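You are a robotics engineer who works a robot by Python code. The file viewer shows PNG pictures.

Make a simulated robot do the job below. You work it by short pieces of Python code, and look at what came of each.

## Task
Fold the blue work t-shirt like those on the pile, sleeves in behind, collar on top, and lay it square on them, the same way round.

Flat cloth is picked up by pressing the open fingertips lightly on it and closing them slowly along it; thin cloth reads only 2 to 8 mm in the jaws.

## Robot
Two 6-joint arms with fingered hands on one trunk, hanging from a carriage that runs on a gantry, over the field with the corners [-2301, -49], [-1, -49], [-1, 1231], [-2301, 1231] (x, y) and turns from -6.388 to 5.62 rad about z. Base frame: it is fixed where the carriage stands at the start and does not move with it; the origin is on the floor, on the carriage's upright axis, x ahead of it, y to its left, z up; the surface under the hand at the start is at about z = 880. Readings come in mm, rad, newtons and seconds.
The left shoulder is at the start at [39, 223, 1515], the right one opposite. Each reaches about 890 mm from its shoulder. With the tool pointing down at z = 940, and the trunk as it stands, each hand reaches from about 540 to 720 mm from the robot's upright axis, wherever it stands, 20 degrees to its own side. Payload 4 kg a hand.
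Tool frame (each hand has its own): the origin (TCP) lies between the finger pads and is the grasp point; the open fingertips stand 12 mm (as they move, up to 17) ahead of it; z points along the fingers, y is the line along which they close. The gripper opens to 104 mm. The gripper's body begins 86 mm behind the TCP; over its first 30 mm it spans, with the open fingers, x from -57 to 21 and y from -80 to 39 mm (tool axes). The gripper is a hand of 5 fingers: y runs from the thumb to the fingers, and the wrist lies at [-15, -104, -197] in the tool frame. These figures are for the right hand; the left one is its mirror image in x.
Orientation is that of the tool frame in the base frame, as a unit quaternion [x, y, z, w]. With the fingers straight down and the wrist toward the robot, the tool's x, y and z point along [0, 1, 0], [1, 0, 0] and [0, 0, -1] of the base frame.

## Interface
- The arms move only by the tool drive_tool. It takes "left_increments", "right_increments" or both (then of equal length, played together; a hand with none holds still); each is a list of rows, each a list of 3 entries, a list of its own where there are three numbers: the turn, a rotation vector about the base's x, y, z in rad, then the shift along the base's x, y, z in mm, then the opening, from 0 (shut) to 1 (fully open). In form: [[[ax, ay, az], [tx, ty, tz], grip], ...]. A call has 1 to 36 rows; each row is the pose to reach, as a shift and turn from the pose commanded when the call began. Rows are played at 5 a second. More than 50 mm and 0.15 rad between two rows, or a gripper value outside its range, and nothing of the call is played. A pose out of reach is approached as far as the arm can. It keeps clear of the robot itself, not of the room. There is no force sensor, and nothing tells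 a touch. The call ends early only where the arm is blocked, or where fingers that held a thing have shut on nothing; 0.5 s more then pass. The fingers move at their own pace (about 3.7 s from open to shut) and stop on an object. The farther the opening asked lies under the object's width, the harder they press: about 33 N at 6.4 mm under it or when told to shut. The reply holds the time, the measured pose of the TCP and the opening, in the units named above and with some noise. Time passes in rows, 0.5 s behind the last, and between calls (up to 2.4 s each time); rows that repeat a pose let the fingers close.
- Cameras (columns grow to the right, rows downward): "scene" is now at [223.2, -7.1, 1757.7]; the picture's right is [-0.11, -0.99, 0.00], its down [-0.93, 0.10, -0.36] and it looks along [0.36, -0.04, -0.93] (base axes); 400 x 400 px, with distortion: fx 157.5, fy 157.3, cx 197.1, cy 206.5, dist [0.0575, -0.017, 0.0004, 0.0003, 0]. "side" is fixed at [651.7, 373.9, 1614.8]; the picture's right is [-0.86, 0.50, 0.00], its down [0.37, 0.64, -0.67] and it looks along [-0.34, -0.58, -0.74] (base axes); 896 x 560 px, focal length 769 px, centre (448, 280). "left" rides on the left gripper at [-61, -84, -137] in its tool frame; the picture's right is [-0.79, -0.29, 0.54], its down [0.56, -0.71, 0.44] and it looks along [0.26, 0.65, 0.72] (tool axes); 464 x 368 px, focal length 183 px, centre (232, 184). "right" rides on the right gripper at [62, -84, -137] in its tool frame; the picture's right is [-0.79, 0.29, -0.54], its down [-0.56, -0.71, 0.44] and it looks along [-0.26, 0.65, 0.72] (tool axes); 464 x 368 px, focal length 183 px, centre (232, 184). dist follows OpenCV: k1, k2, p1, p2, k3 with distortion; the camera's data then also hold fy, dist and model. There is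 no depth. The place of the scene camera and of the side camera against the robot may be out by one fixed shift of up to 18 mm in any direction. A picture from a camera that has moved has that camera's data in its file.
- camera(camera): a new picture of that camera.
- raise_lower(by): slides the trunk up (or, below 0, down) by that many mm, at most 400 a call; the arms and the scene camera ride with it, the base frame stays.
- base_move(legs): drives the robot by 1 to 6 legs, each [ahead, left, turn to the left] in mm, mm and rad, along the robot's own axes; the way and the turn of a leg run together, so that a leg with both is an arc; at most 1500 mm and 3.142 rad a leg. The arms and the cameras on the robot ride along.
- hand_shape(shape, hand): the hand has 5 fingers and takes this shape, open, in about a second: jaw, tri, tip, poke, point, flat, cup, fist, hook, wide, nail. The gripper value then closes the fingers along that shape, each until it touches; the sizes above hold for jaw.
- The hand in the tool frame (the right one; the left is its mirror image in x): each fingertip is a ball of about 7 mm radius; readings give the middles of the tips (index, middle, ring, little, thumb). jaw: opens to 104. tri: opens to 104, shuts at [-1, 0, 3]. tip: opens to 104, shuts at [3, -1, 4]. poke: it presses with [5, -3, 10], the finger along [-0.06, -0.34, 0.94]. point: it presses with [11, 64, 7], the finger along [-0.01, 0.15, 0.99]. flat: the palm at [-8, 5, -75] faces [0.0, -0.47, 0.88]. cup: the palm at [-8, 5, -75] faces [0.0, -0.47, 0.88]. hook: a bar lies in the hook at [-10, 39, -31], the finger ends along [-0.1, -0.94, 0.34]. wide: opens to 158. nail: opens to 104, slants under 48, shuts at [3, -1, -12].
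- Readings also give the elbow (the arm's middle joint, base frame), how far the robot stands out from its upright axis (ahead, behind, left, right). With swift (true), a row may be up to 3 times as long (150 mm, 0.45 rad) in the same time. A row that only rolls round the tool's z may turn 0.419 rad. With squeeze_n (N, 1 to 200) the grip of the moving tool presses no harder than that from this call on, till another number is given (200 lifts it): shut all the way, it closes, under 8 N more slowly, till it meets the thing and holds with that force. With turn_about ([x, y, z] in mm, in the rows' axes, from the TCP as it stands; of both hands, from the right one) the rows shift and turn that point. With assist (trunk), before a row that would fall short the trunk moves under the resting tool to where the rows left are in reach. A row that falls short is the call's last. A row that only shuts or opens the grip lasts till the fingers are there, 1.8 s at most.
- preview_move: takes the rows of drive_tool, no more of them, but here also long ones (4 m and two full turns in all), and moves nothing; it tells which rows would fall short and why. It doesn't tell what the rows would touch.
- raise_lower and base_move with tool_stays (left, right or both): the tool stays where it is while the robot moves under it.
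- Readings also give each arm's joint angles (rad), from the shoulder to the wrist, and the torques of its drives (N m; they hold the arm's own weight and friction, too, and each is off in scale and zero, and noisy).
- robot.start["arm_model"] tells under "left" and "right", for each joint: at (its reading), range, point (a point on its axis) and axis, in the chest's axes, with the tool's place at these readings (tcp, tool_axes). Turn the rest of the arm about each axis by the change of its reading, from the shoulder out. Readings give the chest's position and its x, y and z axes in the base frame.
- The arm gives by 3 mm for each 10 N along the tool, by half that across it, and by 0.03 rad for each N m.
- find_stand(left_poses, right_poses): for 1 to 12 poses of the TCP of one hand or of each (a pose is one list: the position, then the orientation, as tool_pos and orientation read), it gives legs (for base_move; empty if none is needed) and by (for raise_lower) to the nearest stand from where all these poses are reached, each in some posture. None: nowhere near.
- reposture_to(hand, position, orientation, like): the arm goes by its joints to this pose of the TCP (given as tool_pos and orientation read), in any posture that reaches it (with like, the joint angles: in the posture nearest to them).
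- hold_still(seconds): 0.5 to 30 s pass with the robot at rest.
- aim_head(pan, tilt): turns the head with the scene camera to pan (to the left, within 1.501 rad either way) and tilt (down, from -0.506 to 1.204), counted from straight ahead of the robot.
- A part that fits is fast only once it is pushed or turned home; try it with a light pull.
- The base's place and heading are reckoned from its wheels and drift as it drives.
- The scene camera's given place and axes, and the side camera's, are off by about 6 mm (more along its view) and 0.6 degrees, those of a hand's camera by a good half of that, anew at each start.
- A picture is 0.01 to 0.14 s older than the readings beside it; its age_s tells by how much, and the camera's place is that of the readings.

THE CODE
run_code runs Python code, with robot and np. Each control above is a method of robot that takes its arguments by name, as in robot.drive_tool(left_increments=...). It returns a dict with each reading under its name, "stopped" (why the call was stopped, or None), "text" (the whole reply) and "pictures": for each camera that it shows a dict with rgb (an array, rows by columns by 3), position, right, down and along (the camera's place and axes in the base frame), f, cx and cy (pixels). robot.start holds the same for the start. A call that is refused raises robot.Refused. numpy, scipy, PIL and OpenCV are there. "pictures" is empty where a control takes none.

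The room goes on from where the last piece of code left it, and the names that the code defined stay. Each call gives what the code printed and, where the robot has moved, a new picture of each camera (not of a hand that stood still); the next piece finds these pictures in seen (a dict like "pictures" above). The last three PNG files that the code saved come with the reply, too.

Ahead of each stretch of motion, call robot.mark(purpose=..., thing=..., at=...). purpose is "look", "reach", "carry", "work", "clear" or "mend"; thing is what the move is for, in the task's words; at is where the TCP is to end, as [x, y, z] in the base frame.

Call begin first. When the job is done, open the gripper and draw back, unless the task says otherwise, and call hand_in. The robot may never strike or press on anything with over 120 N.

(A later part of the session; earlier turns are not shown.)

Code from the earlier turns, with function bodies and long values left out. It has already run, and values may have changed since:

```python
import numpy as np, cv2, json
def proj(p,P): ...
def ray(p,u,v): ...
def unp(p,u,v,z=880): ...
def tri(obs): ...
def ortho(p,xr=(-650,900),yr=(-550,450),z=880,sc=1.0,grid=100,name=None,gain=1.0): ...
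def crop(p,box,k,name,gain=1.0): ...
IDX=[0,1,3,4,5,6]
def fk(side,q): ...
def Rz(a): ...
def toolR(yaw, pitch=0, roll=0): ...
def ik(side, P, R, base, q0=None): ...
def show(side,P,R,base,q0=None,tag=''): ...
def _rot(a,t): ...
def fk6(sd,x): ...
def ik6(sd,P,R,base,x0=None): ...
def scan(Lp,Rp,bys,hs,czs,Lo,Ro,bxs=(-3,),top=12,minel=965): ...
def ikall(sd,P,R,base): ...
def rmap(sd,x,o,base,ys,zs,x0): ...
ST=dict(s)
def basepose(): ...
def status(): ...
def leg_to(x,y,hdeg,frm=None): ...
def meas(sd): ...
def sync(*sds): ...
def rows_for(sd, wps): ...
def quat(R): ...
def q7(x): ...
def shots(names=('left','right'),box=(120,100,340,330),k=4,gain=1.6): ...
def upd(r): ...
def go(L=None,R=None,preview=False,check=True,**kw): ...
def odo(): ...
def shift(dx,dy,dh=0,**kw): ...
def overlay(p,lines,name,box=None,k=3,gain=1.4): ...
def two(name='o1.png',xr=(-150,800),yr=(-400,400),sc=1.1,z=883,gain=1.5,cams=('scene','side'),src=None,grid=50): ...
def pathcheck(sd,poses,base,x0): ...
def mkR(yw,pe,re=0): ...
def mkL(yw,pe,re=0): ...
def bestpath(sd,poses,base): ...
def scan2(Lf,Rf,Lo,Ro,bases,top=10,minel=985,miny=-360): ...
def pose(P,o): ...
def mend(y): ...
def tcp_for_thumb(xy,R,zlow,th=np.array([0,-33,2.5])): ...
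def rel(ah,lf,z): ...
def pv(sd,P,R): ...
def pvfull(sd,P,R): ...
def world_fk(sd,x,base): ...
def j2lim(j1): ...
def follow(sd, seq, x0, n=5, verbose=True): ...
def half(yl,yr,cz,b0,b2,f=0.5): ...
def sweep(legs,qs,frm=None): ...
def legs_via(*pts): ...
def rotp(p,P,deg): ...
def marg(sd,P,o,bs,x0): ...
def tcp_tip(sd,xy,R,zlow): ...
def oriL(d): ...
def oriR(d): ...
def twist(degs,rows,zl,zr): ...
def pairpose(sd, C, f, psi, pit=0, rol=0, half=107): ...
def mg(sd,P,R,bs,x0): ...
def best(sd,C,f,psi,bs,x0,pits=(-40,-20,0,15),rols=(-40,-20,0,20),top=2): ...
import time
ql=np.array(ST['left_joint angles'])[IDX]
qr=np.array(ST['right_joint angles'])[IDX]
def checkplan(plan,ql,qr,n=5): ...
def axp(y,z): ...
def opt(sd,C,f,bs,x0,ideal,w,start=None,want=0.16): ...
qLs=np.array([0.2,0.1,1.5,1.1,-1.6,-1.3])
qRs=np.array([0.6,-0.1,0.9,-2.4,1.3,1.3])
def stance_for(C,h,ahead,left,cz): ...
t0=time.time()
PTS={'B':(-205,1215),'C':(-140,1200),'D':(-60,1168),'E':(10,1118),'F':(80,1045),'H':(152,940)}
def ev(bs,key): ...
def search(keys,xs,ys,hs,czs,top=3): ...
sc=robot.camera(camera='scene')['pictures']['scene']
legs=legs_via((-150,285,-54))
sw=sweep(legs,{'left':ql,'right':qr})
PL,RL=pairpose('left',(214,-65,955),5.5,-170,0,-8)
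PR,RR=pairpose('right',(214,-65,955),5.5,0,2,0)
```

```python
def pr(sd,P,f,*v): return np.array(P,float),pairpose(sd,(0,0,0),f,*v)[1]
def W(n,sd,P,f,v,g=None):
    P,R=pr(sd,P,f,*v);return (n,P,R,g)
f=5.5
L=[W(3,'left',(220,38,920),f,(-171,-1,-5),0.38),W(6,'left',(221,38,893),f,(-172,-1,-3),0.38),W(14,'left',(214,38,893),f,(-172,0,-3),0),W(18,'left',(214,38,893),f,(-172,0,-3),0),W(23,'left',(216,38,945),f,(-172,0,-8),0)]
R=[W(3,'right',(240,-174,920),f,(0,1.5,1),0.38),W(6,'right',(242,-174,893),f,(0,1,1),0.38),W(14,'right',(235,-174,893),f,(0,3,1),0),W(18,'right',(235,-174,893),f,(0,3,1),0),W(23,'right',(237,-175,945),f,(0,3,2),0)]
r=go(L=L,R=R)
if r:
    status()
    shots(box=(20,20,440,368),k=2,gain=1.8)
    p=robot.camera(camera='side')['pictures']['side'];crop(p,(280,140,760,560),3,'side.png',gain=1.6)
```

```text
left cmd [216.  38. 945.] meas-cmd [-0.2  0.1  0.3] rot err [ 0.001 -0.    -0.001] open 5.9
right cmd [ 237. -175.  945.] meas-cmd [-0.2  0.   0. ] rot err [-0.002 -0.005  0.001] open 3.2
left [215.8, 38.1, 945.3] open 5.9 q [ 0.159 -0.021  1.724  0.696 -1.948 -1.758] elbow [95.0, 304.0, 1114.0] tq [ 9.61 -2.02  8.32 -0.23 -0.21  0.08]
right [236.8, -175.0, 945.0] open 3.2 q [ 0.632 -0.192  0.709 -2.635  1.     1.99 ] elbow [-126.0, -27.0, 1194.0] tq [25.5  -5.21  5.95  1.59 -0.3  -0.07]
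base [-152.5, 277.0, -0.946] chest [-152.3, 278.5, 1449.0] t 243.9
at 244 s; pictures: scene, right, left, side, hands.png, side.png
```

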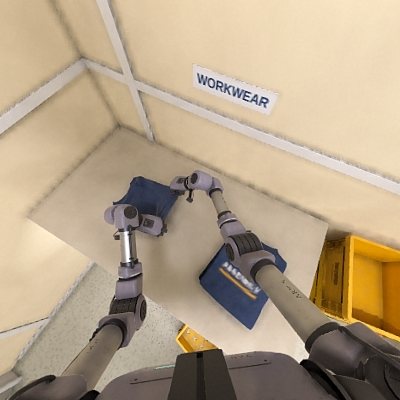

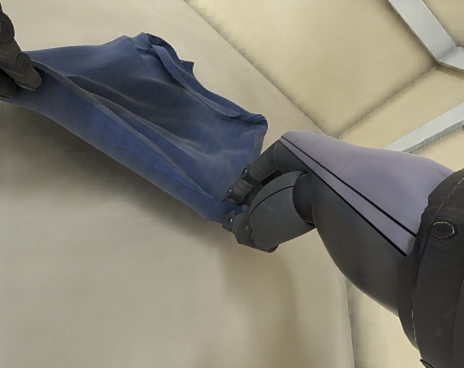

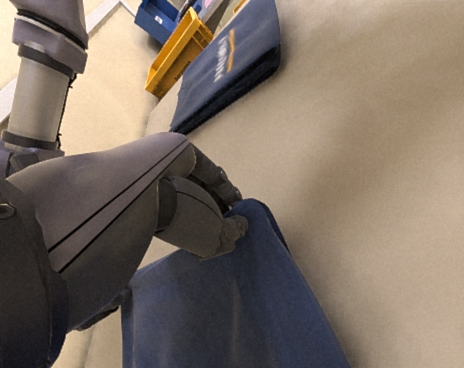

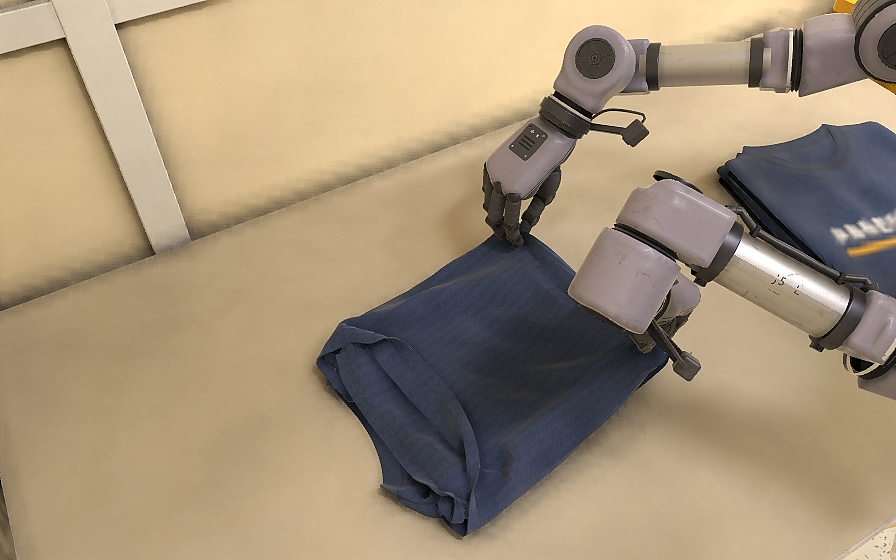

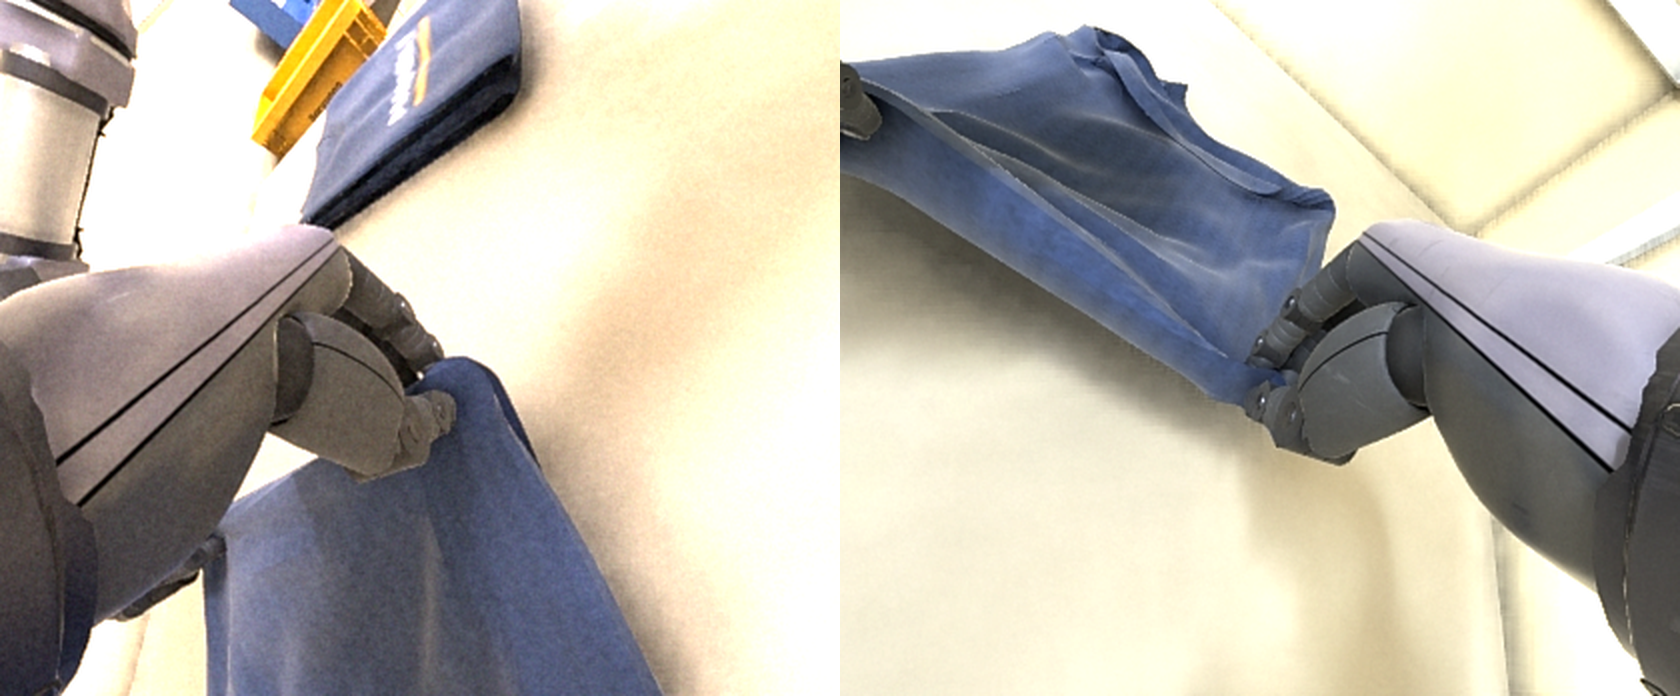

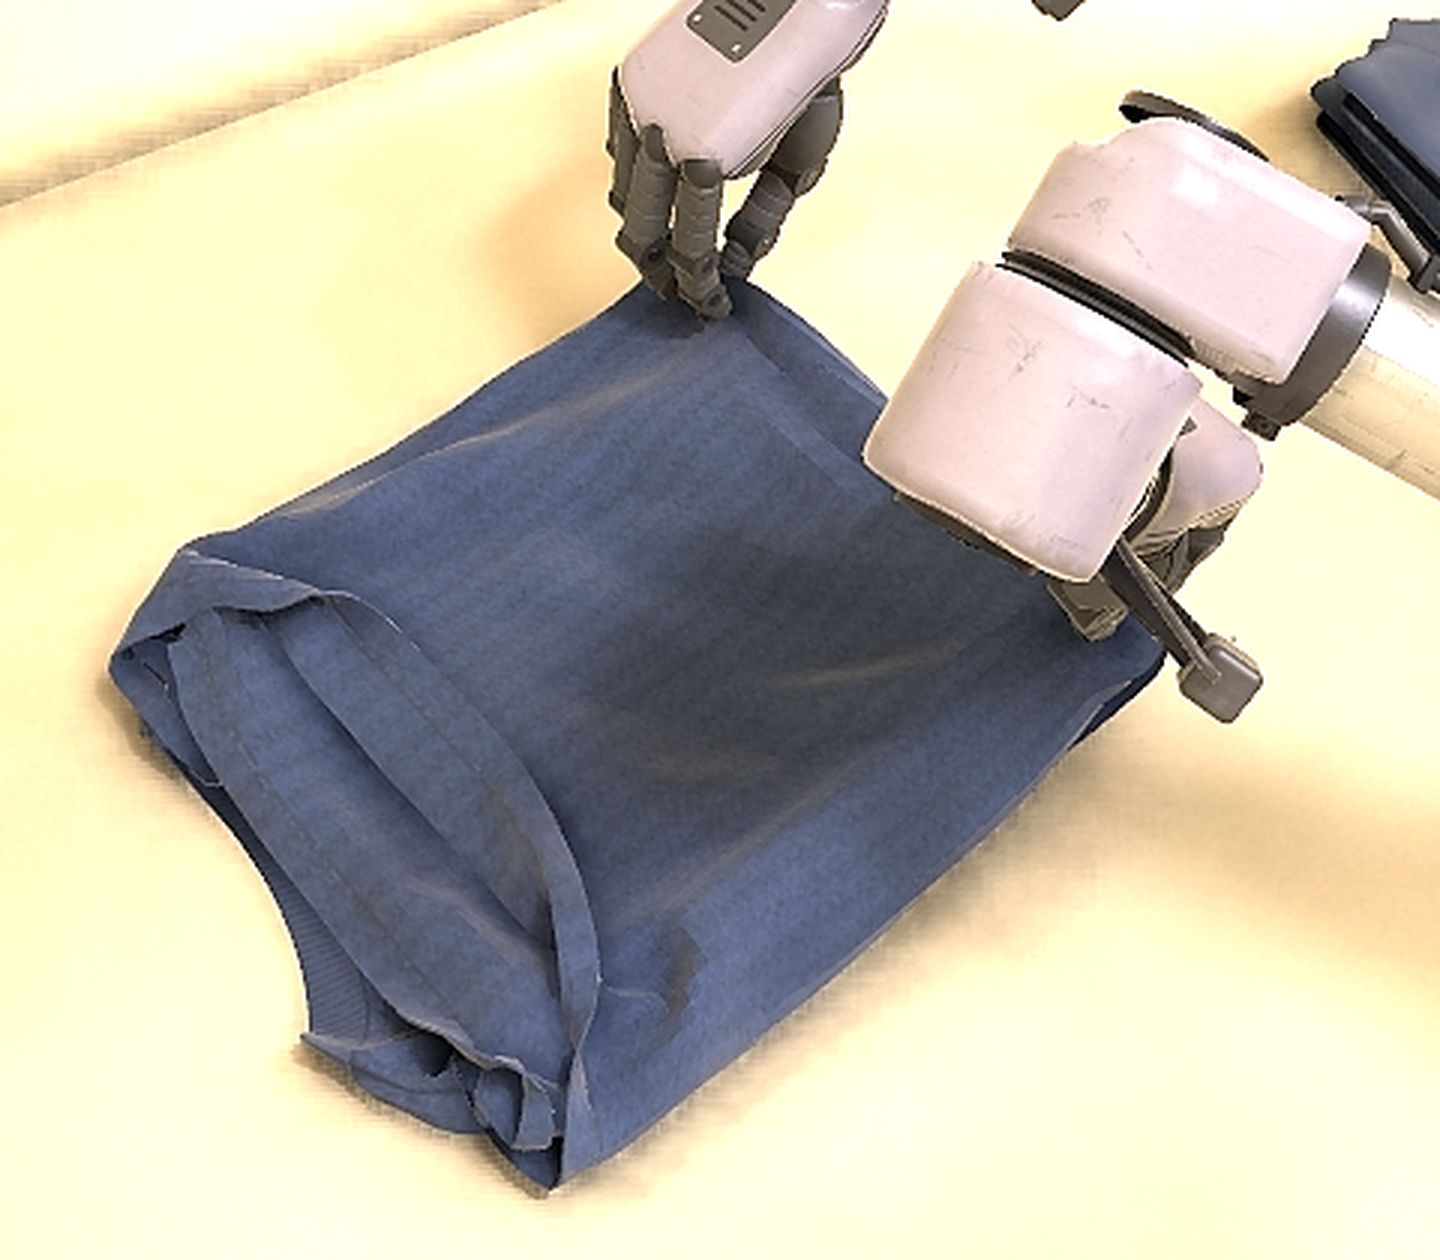

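```python
pl=robot.camera(camera='left')['pictures']['left'];prr=robot.camera(camera='right')['pictures']['right'];sc=robot.camera(camera='scene')['pictures']['scene']
shots(box=(170,150,300,270),k=6,gain=2.2)
crop(pl,(120,0,240,120),8,'l.png',gain=1.2)
crop(sc,(290,210,400,370),6,'scene.png',gain=1.1)
```

```text
at 244 s; pictures: hands.png, l.png, scene.png
```

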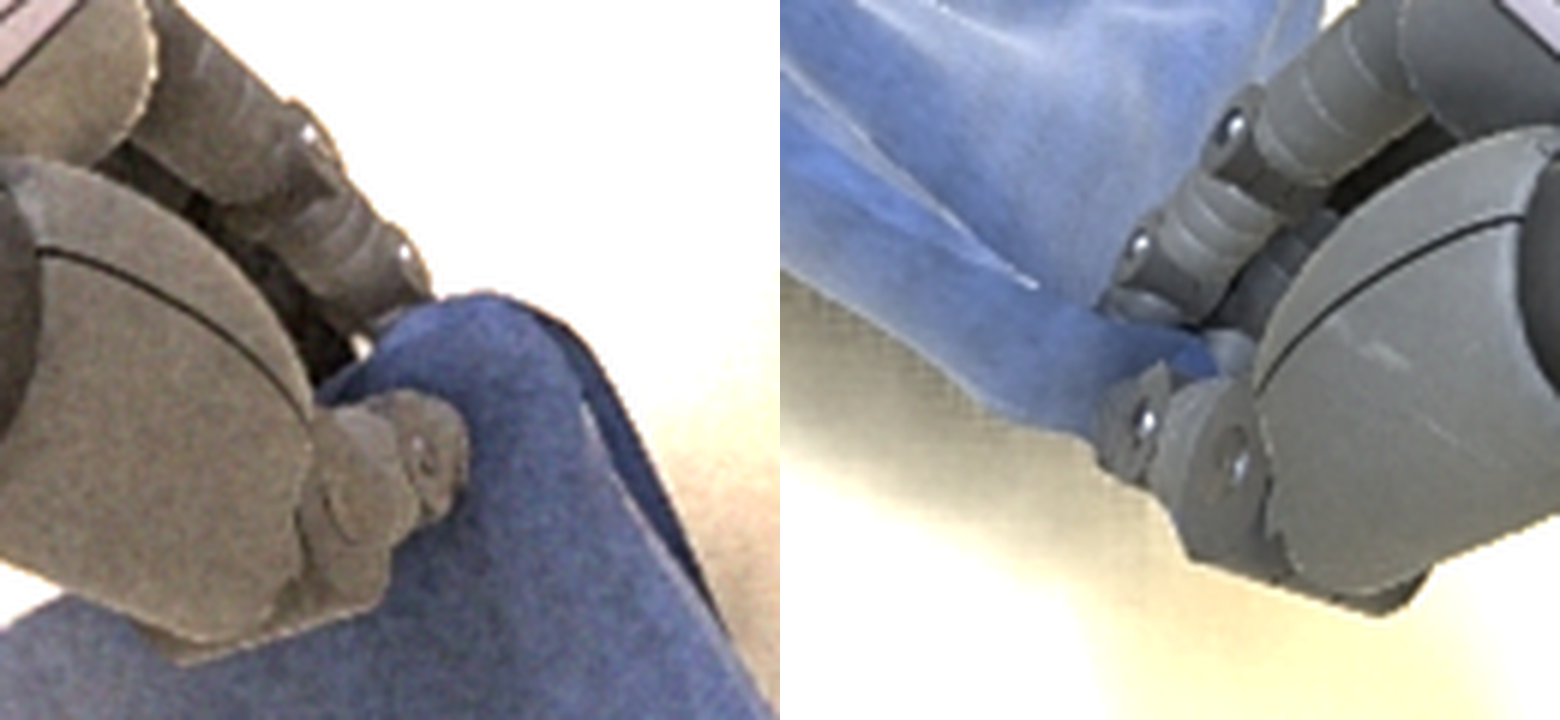

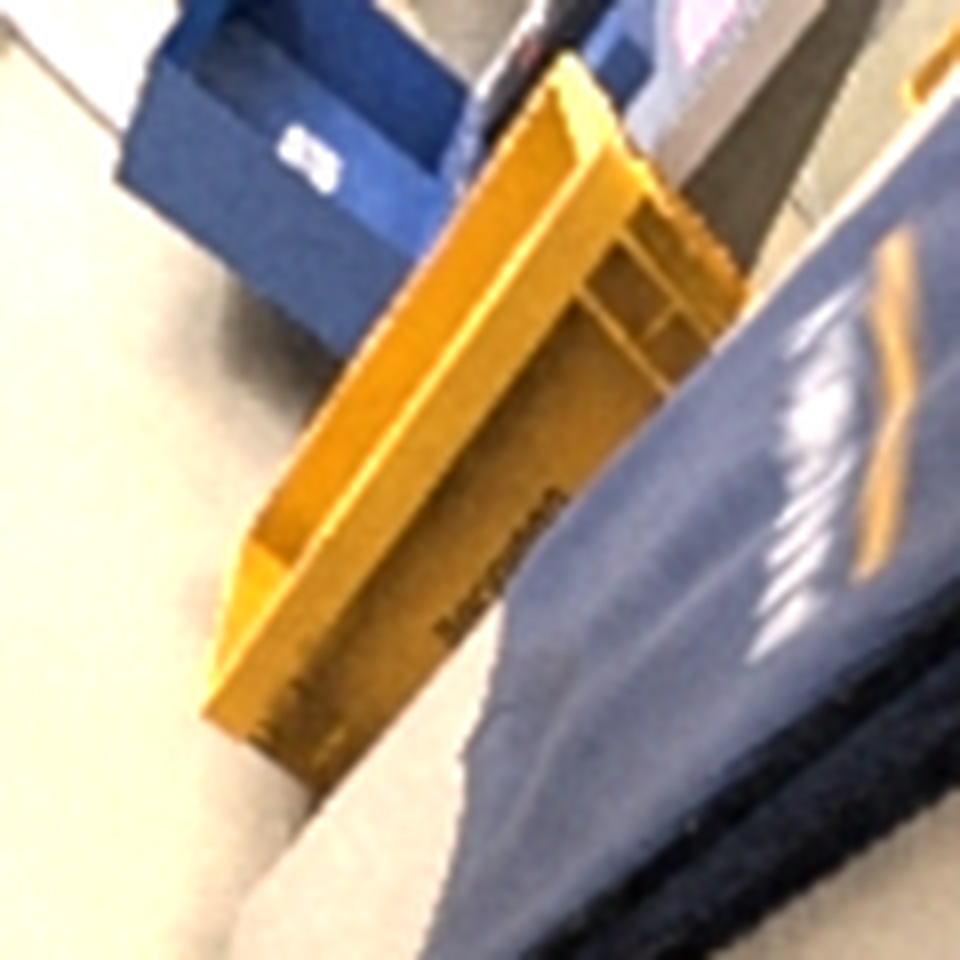

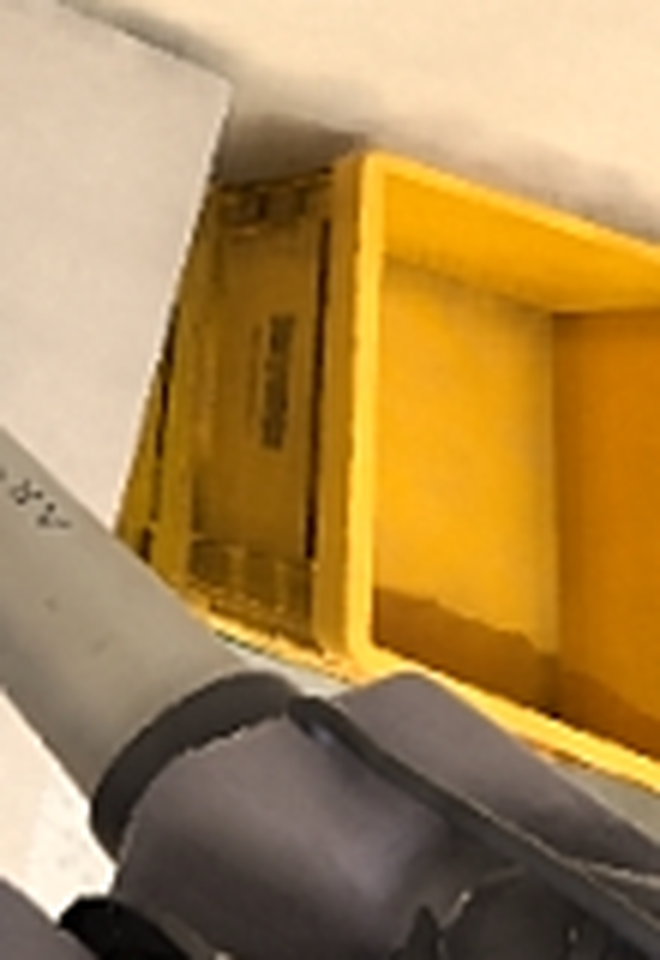

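```python
print('crate rim',tri([(pl,120+205/8,712/8),(sc,290+365/6,210+152/6)]),tri([(pl,120+610/8,140/8),(sc,290+355/6,210+660/6)]))
ql=np.array(ST['left_joint angles'])[IDX];qr=np.array(ST['right_joint angles'])[IDX];b=tuple(float(v) for v in basepose());print(b)
for cz,z in ((1449,1000),(1449,1100),(1449,1200),(1520,1200),(1520,1285),(1560,1285)):
    bs=b[:3]+(cz,);C=(250,-68,z)
    print(cz,z,opt('left',C,5.5,bs,qLs,(-178,0,0),(15,30,20),start=(-170,-20,-10),want=0.13)[:3],opt('right',C,5.5,bs,qRs,(0,0,0),(15,30,20),want=0.13)[:3])
for cz in (1520,1560):
    bs=(-790,-46,-14,cz);C=axp(-205,1285)
    print('A',cz,opt('left',C,81.5,bs,qLs,(-180,-25,0),(15,30,20),want=0.13)[:3],opt('right',C,81.5,bs,qRs,(0,0,0),(15,20,20),start=(0,5,-15),want=0.13)[:3])
```

```text
crate rim (array([-575.5, -384.1,  937. ]), [3.2, 3.2]) (array([-630.4,  -37.1,  934.6]), [3.7, 3.7])
(-152.3, 278.5, -54.201807419375875, 1449.0)
1449 1000 ([-171, -4, -18], 1.0, 0.13) ([1, 3, 1], 0.0, 0.13)
1449 1100 ([-169, -11, -20], 1.5, 0.13) ([1, 5, 2], 0.0, 0.14)
1449 1200 ([-170, -14, -20], 1.5, 0.13) ([1, 7, 1], 0.1, 0.13)
1520 1200 ([-169, -12, -20], 1.5, 0.13) ([2, 7, 1], 0.1, 0.14)
1520 1285 ([-170, -14, -19], 1.5, 0.13) ([1, 7, 1], 0.1, 0.13)
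1560 1285 ([-170, -14, -20], 1.5, 0.13) ([2, 7, 1], 0.1, 0.14)
A 1520 ([-183, -57, 2], 1.2, 0.13) ([0, -1, -5], 0.1, 0.15)
A 1560 ([-182, -55, 3], 1.1, 0.13) ([-1, 1, -5], 0.1, 0.14)
at 244 s; pictures: none, as the robot has not moved
```

```python
def PP(n,C,f,vl,vr,gl=None,gr=None,half=107):
    PL,RL=pairpose('left',C,f,*vl,half=half);PR,RR=pairpose('right',C,f,*vr,half=half)
    return (n,PL,RL,gl),(n,PR,RR,gr)
def go2(ws,**kw): return go(L=[w[0] for w in ws],R=[w[1] for w in ws],**kw)
robot.mark(purpose='carry',thing='folded t-shirt, hanging from its fold, to the pile',at=[-303,168,940])
r=go2([PP(5,(236,-67,1010),5.5,(-171,-5,-17),(1,3,1)),PP(11,(252,-66,1110),5.5,(-170,-12,-19),(1,6,2)),PP(17,(266,-65,1200),5.5,(-170,-15,-19),(1,8,1)),PP(22,(272,-64,1250),5.5,(-170,-17,-18),(1,9,1))])
if r:
    status()
    shots(box=(0,0,464,368),k=2,gain=1.6)
    p=robot.camera(camera='side')['pictures']['side'];crop(p,(280,0,760,440),3,'side.png',gain=1.6)
```

```text
left cmd [ 261.7   42.5 1250. ] meas-cmd [-0.3  0.5 -0.3] rot err [-0.002  0.002  0.002] open 5.0
right cmd [ 282.3 -170.5 1250. ] meas-cmd [ 0.2  0.5 -0.3] rot err [0.    0.002 0.001] open 1.6
left [261.4, 43.0, 1249.7] open 5.0 q [ 0.513  0.567  2.028  1.874 -1.876 -1.033] elbow [301.0, 347.0, 1211.0] tq [13.17  5.54  5.81  0.48  0.82 -0.02]
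right [282.5, -170.0, 1249.7] open 1.6 q [ 0.89  -0.295  1.201 -2.728  1.566  2.382] elbow [-68.0, -49.0, 1265.0] tq [27.45 -4.99  5.44  1.61 -0.72 -0.1 ]
base [-152.5, 277.0, -0.946] chest [-152.3, 278.6, 1449.0] t 249.7
at 251 s; pictures: scene, right, left, side, hands.png, side.png
```

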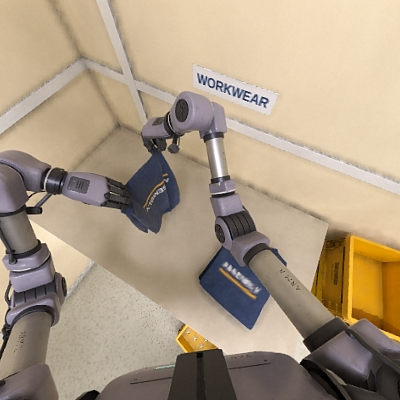

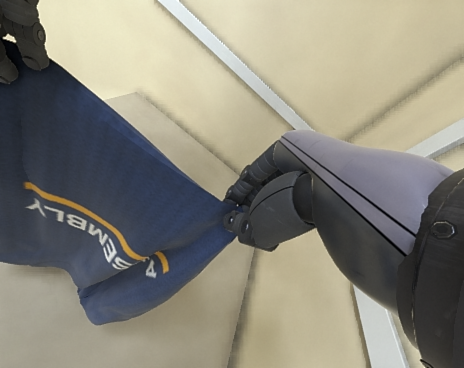

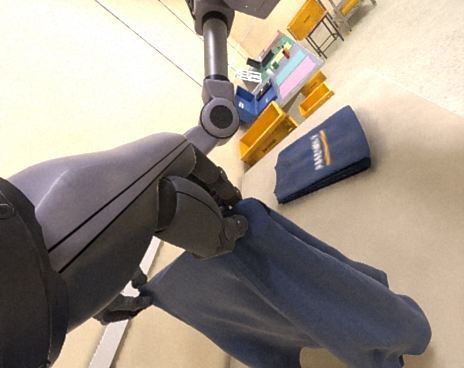

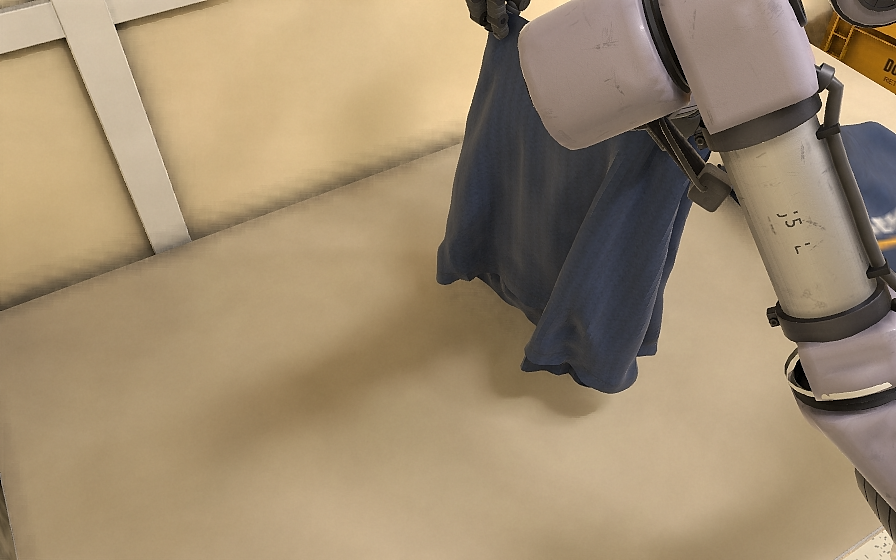

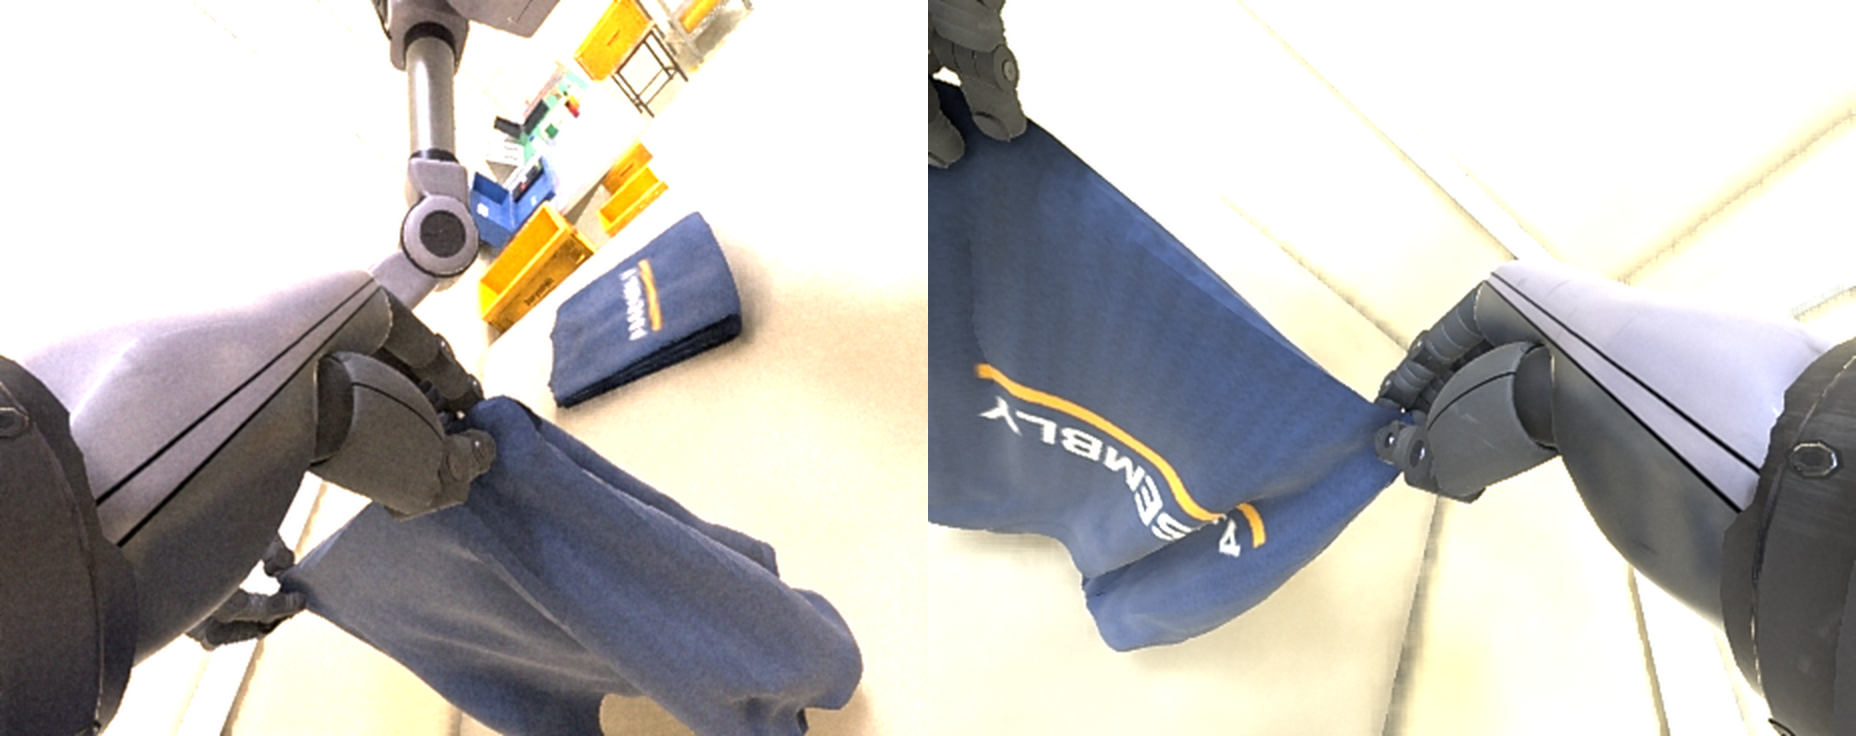

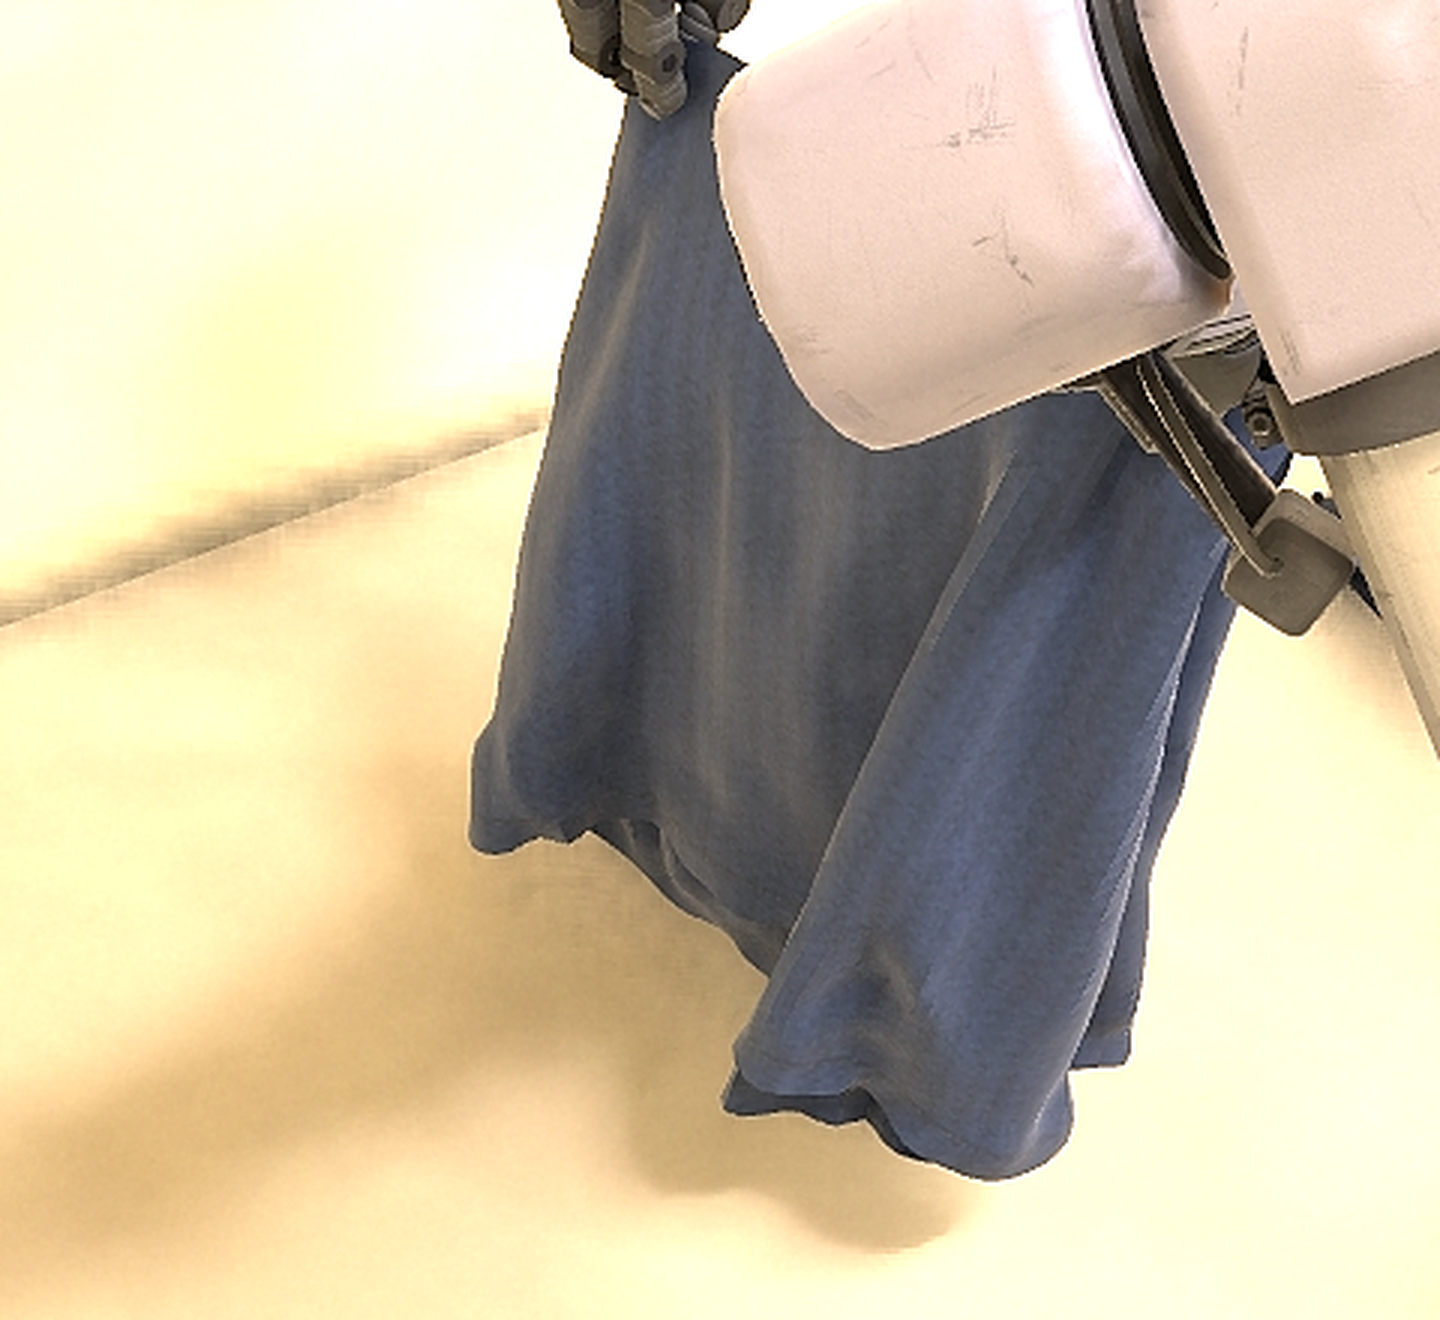

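```python
sc=robot.camera(camera='scene')['pictures']['scene'];pl=robot.camera(camera='left')['pictures']['left'];prr=robot.camera(camera='right')['pictures']['right']
crop(sc,(95,125,205,250),8,'scene.png',gain=1.6)
crop(prr,(0,20,280,340),4,'r.png',gain=2.0)
crop(pl,(90,180,450,368),4,'l.png',gain=2.0)
```

```text
at 251 s; pictures: scene.png, r.png, l.png
```

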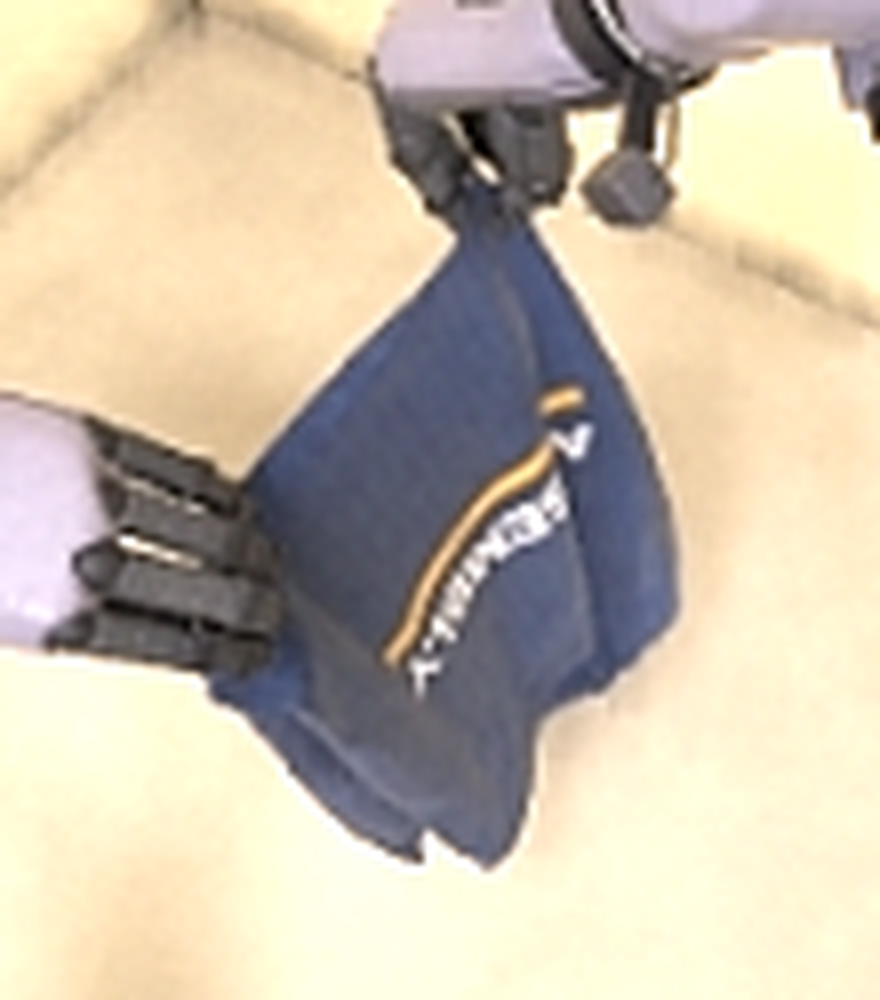

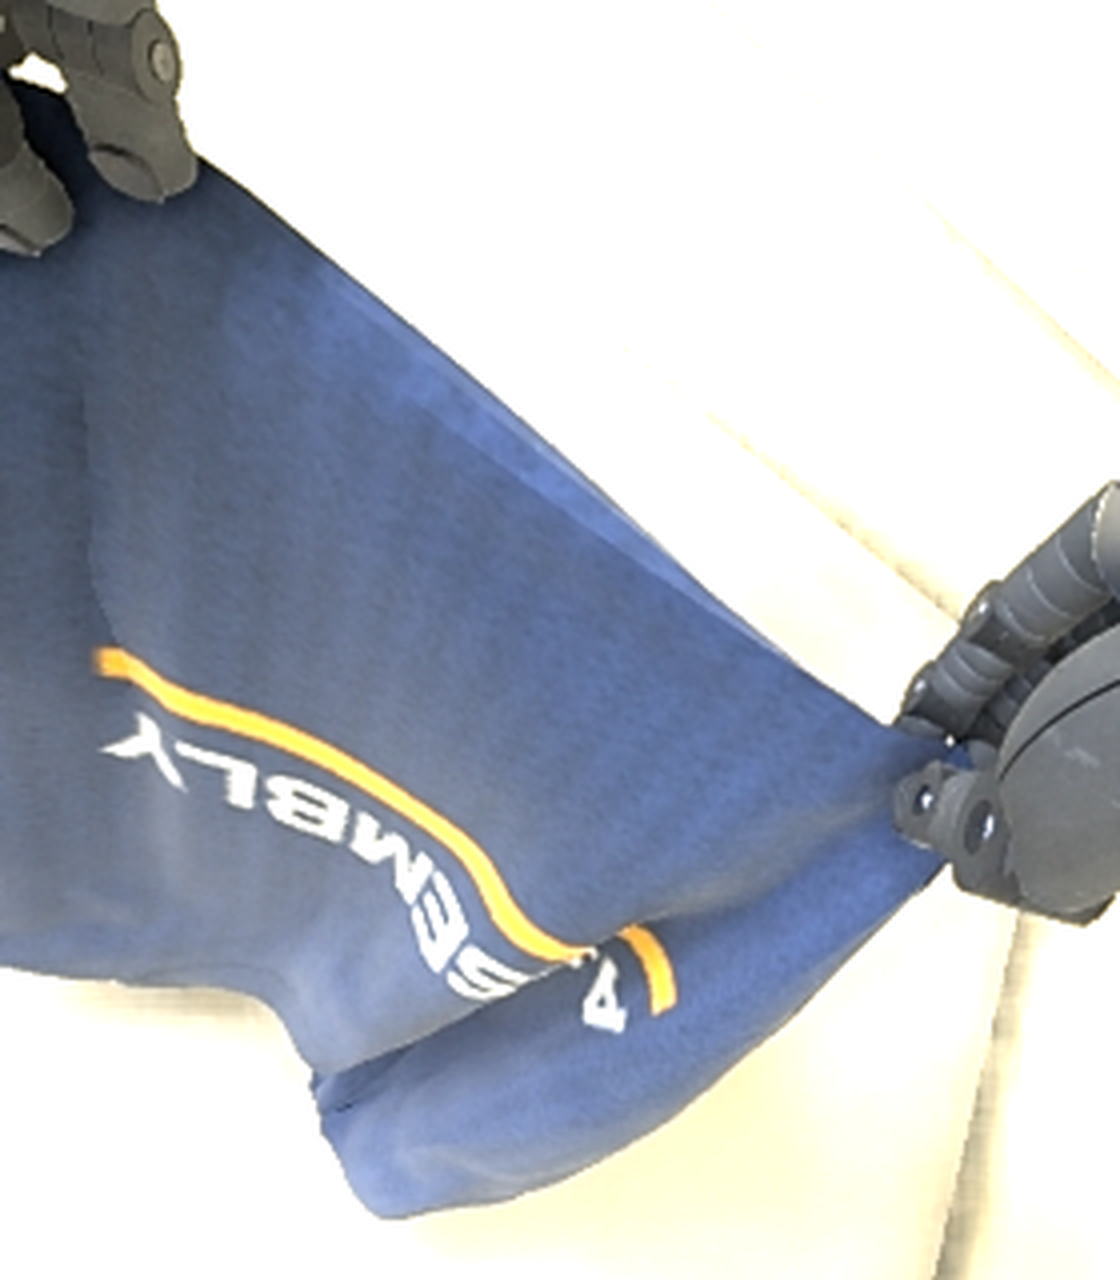

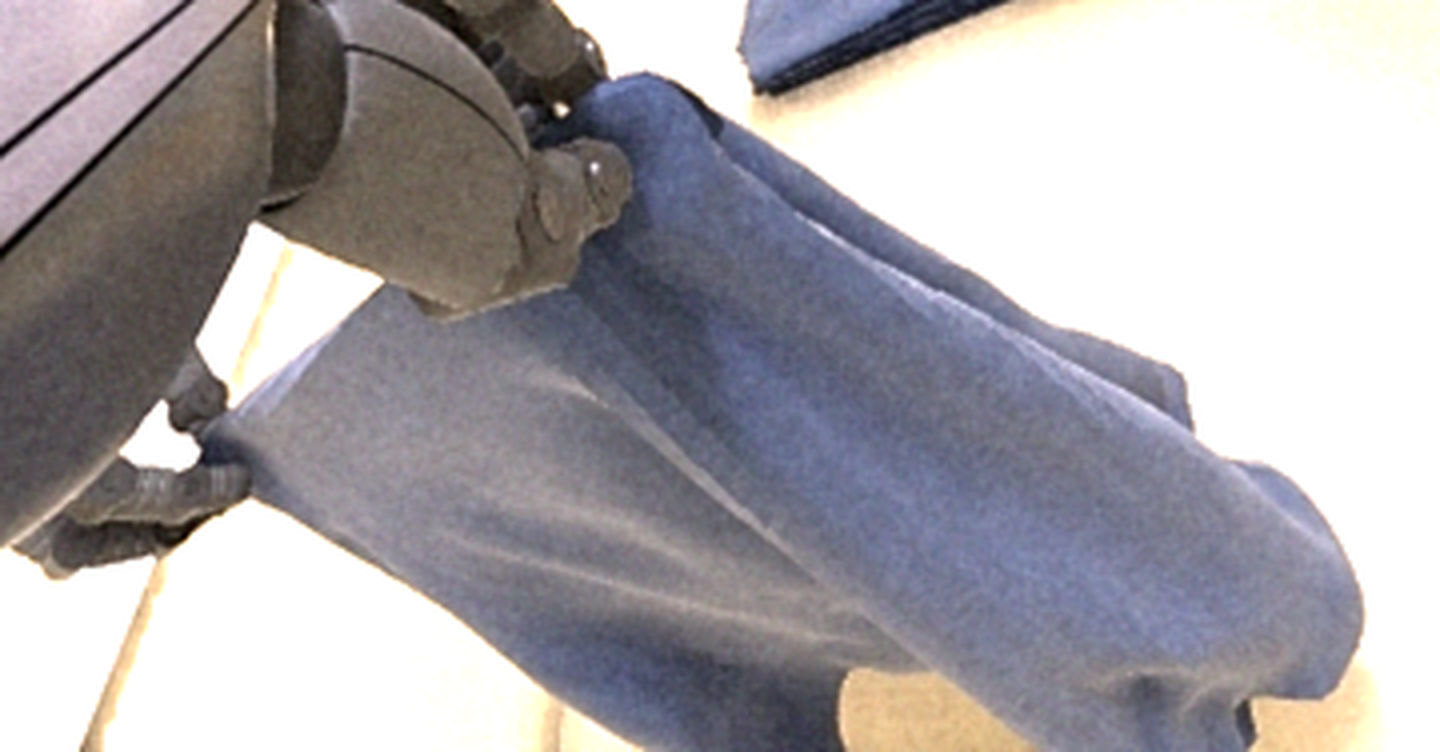

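```python
b=tuple(float(v) for v in basepose());ql=np.array(ST['left_joint angles'])[IDX];qr=np.array(ST['right_joint angles'])[IDX]
Cend=rel(560,-24,1285);fend=b[2]+95.5;print(Cend,fend)
ws=[];plan=[((272,-64,1250),5.5,(-170,-17,-18),(1,9,1),b)]
for n,t in ((6,0.33),(12,0.67),(18,1.0)):
    C=np.array([272,-64,1250.])*(1-t)+np.array(Cend)*t;f=5.5*(1-t)+fend*t
    l=opt('left',C,f,b,ql,(-180,-17-38*t,0),(15,15,15),want=0.14);r_=opt('right',C,f,b,qr,(0,3,-10*t),(15,20,15),want=0.14)
    print(l[:3],r_[:3]);ws.append(PP(n,C,f,l[0],r_[0]));plan.append((tuple(C.round()),round(f,1),l[0],r_[0],b))
checkplan(plan,ql,qr)
ok=go2(ws,preview=True)
```

```text
[np.float64(155.79599552324026), np.float64(-189.6444420839863), 1285] 41.298192580624125
([-176, -34, -3], 0.2, 0.14) ([0, 3, -3], 0.0, 0.18)
([-180, -42, 0], 0.0, 0.27) ([0, 3, -7], 0.0, 0.26)
([-184, -63, 0], 0.3, 0.14) ([0, 3, -10], 0.0, 0.3)
l (272, -64, 1250) 5.5 (-170, -17, -18) (-152.3, 278.6, -54.201807419375875, 1449.0) m 0.12 [ 0.52  0.56  2.02  1.87 -1.89 -1.03] miny 89 minz 1210
l (np.float64(234.0), np.float64(-105.0), np.float64(1262.0)) 17.3 [-176, -34, -3] (-152.3, 278.6, -54.201807419375875, 1449.0) m 0.11 [ 0.54  0.33  1.93  1.86 -1.87 -0.74] miny 35 minz 1186
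l (np.float64(194.0), np.float64(-148.0), np.float64(1273.0)) 29.5 [-180, -42, 0] (-152.3, 278.6, -54.201807419375875, 1449.0) m 0.17 [ 0.47  0.11  2.04  1.64 -1.74 -0.65] miny 8 minz 1157
l (np.float64(156.0), np.float64(-190.0), np.float64(1285.0)) 41.3 [-184, -63, 0] (-152.3, 278.6, -54.201807419375875, 1449.0) m 0.14 [ 0.3  -0.12  2.05  1.55 -1.47 -0.86] miny -13 minz 1131
r (272, -64, 1250) 5.5 (1, 9, 1) (-152.3, 278.6, -54.201807419375875, 1449.0) m 0.11 [ 0.89 -0.29  1.21 -2.73  1.57  2.38] miny -203 minz 1264
r (np.float64(234.0), np.float64(-105.0), np.float64(1262.0)) 17.3 [0, 3, -3] (-152.3, 278.6, -54.201807419375875, 1449.0) m 0.12 [ 1.04 -0.22  1.   -2.67  1.64  2.18] miny -245 minz 1306
r (np.float64(194.0), np.float64(-148.0), np.float64(1273.0)) 29.5 [0, 3, -7] (-152.3, 278.6, -54.201807419375875, 1449.0) m 0.20 [ 1.13 -0.14  0.85 -2.55  1.67  1.92] miny -290 minz 1332
r (np.float64(156.0), np.float64(-190.0), np.float64(1285.0)) 41.3 [0, 3, -10] (-152.3, 278.6, -54.201807419375875, 1449.0) m 0.27 [ 1.24 -0.08  0.66 -2.46  1.71  1.65] miny -332 minz 1365
PREVIEW: ['every row is in reach']
at 251 s; pictures: scene, side
```

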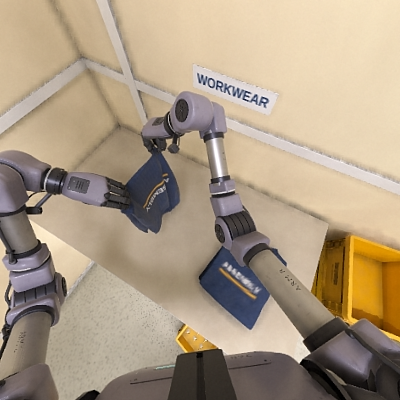

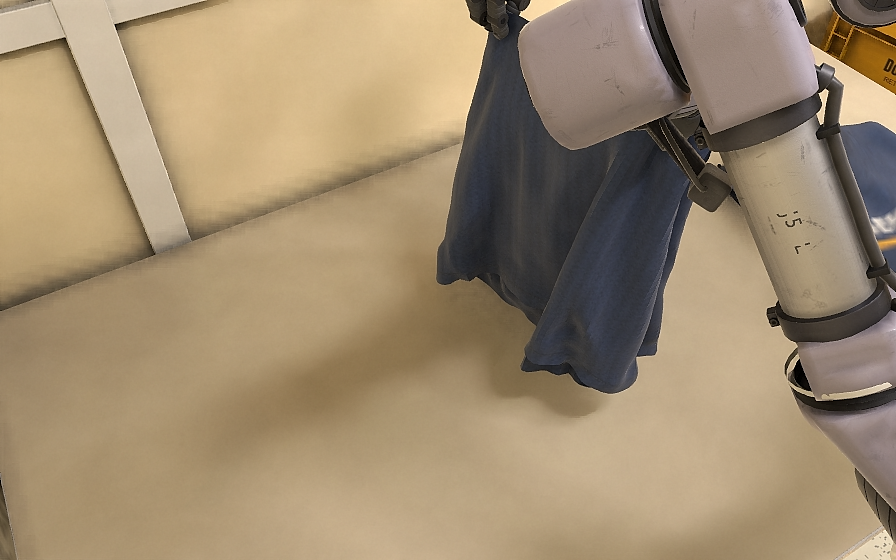

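```python
r=go2(ws)
if r:
    status()
    shots(box=(0,0,464,368),k=2,gain=1.6)
    p=robot.camera(camera='side')['pictures']['side'];crop(p,(380,0,860,400),3,'side.png',gain=1.6)
    sc=robot.camera(camera='scene')['pictures']['scene'];crop(sc,(130,90,280,250),6,'scene.png',gain=1.6)
```

```text
left cmd [  85.2 -109.3 1285. ] meas-cmd [-0.7  0.3 -0.8] rot err [-0.    -0.001  0.001] open 4.7
right cmd [ 226.4 -270.  1285. ] meas-cmd [-0.   0.3  0. ] rot err [-0.002 -0.005 -0.001] open 1.6
left [84.5, -109.0, 1284.2] open 4.7 q [ 0.295 -0.122  2.056  1.546 -1.468 -0.864] elbow [93.0, 247.0, 1131.0] tq [11.95 -4.27  8.16  1.03  0.8   0.07]
right [226.4, -269.7, 1285.0] open 1.6 q [ 1.234 -0.08   0.672 -2.456  1.709  1.651] elbow [-93.0, -139.0, 1364.0] tq [31.99 -1.57  5.84  1.8  -0.37 -0.11]
base [-152.5, 277.0, -0.946] chest [-152.3, 278.6, 1449.0] t 254.6
at 256 s; pictures: scene, right, left, side, hands.png, side.png, scene.png
```

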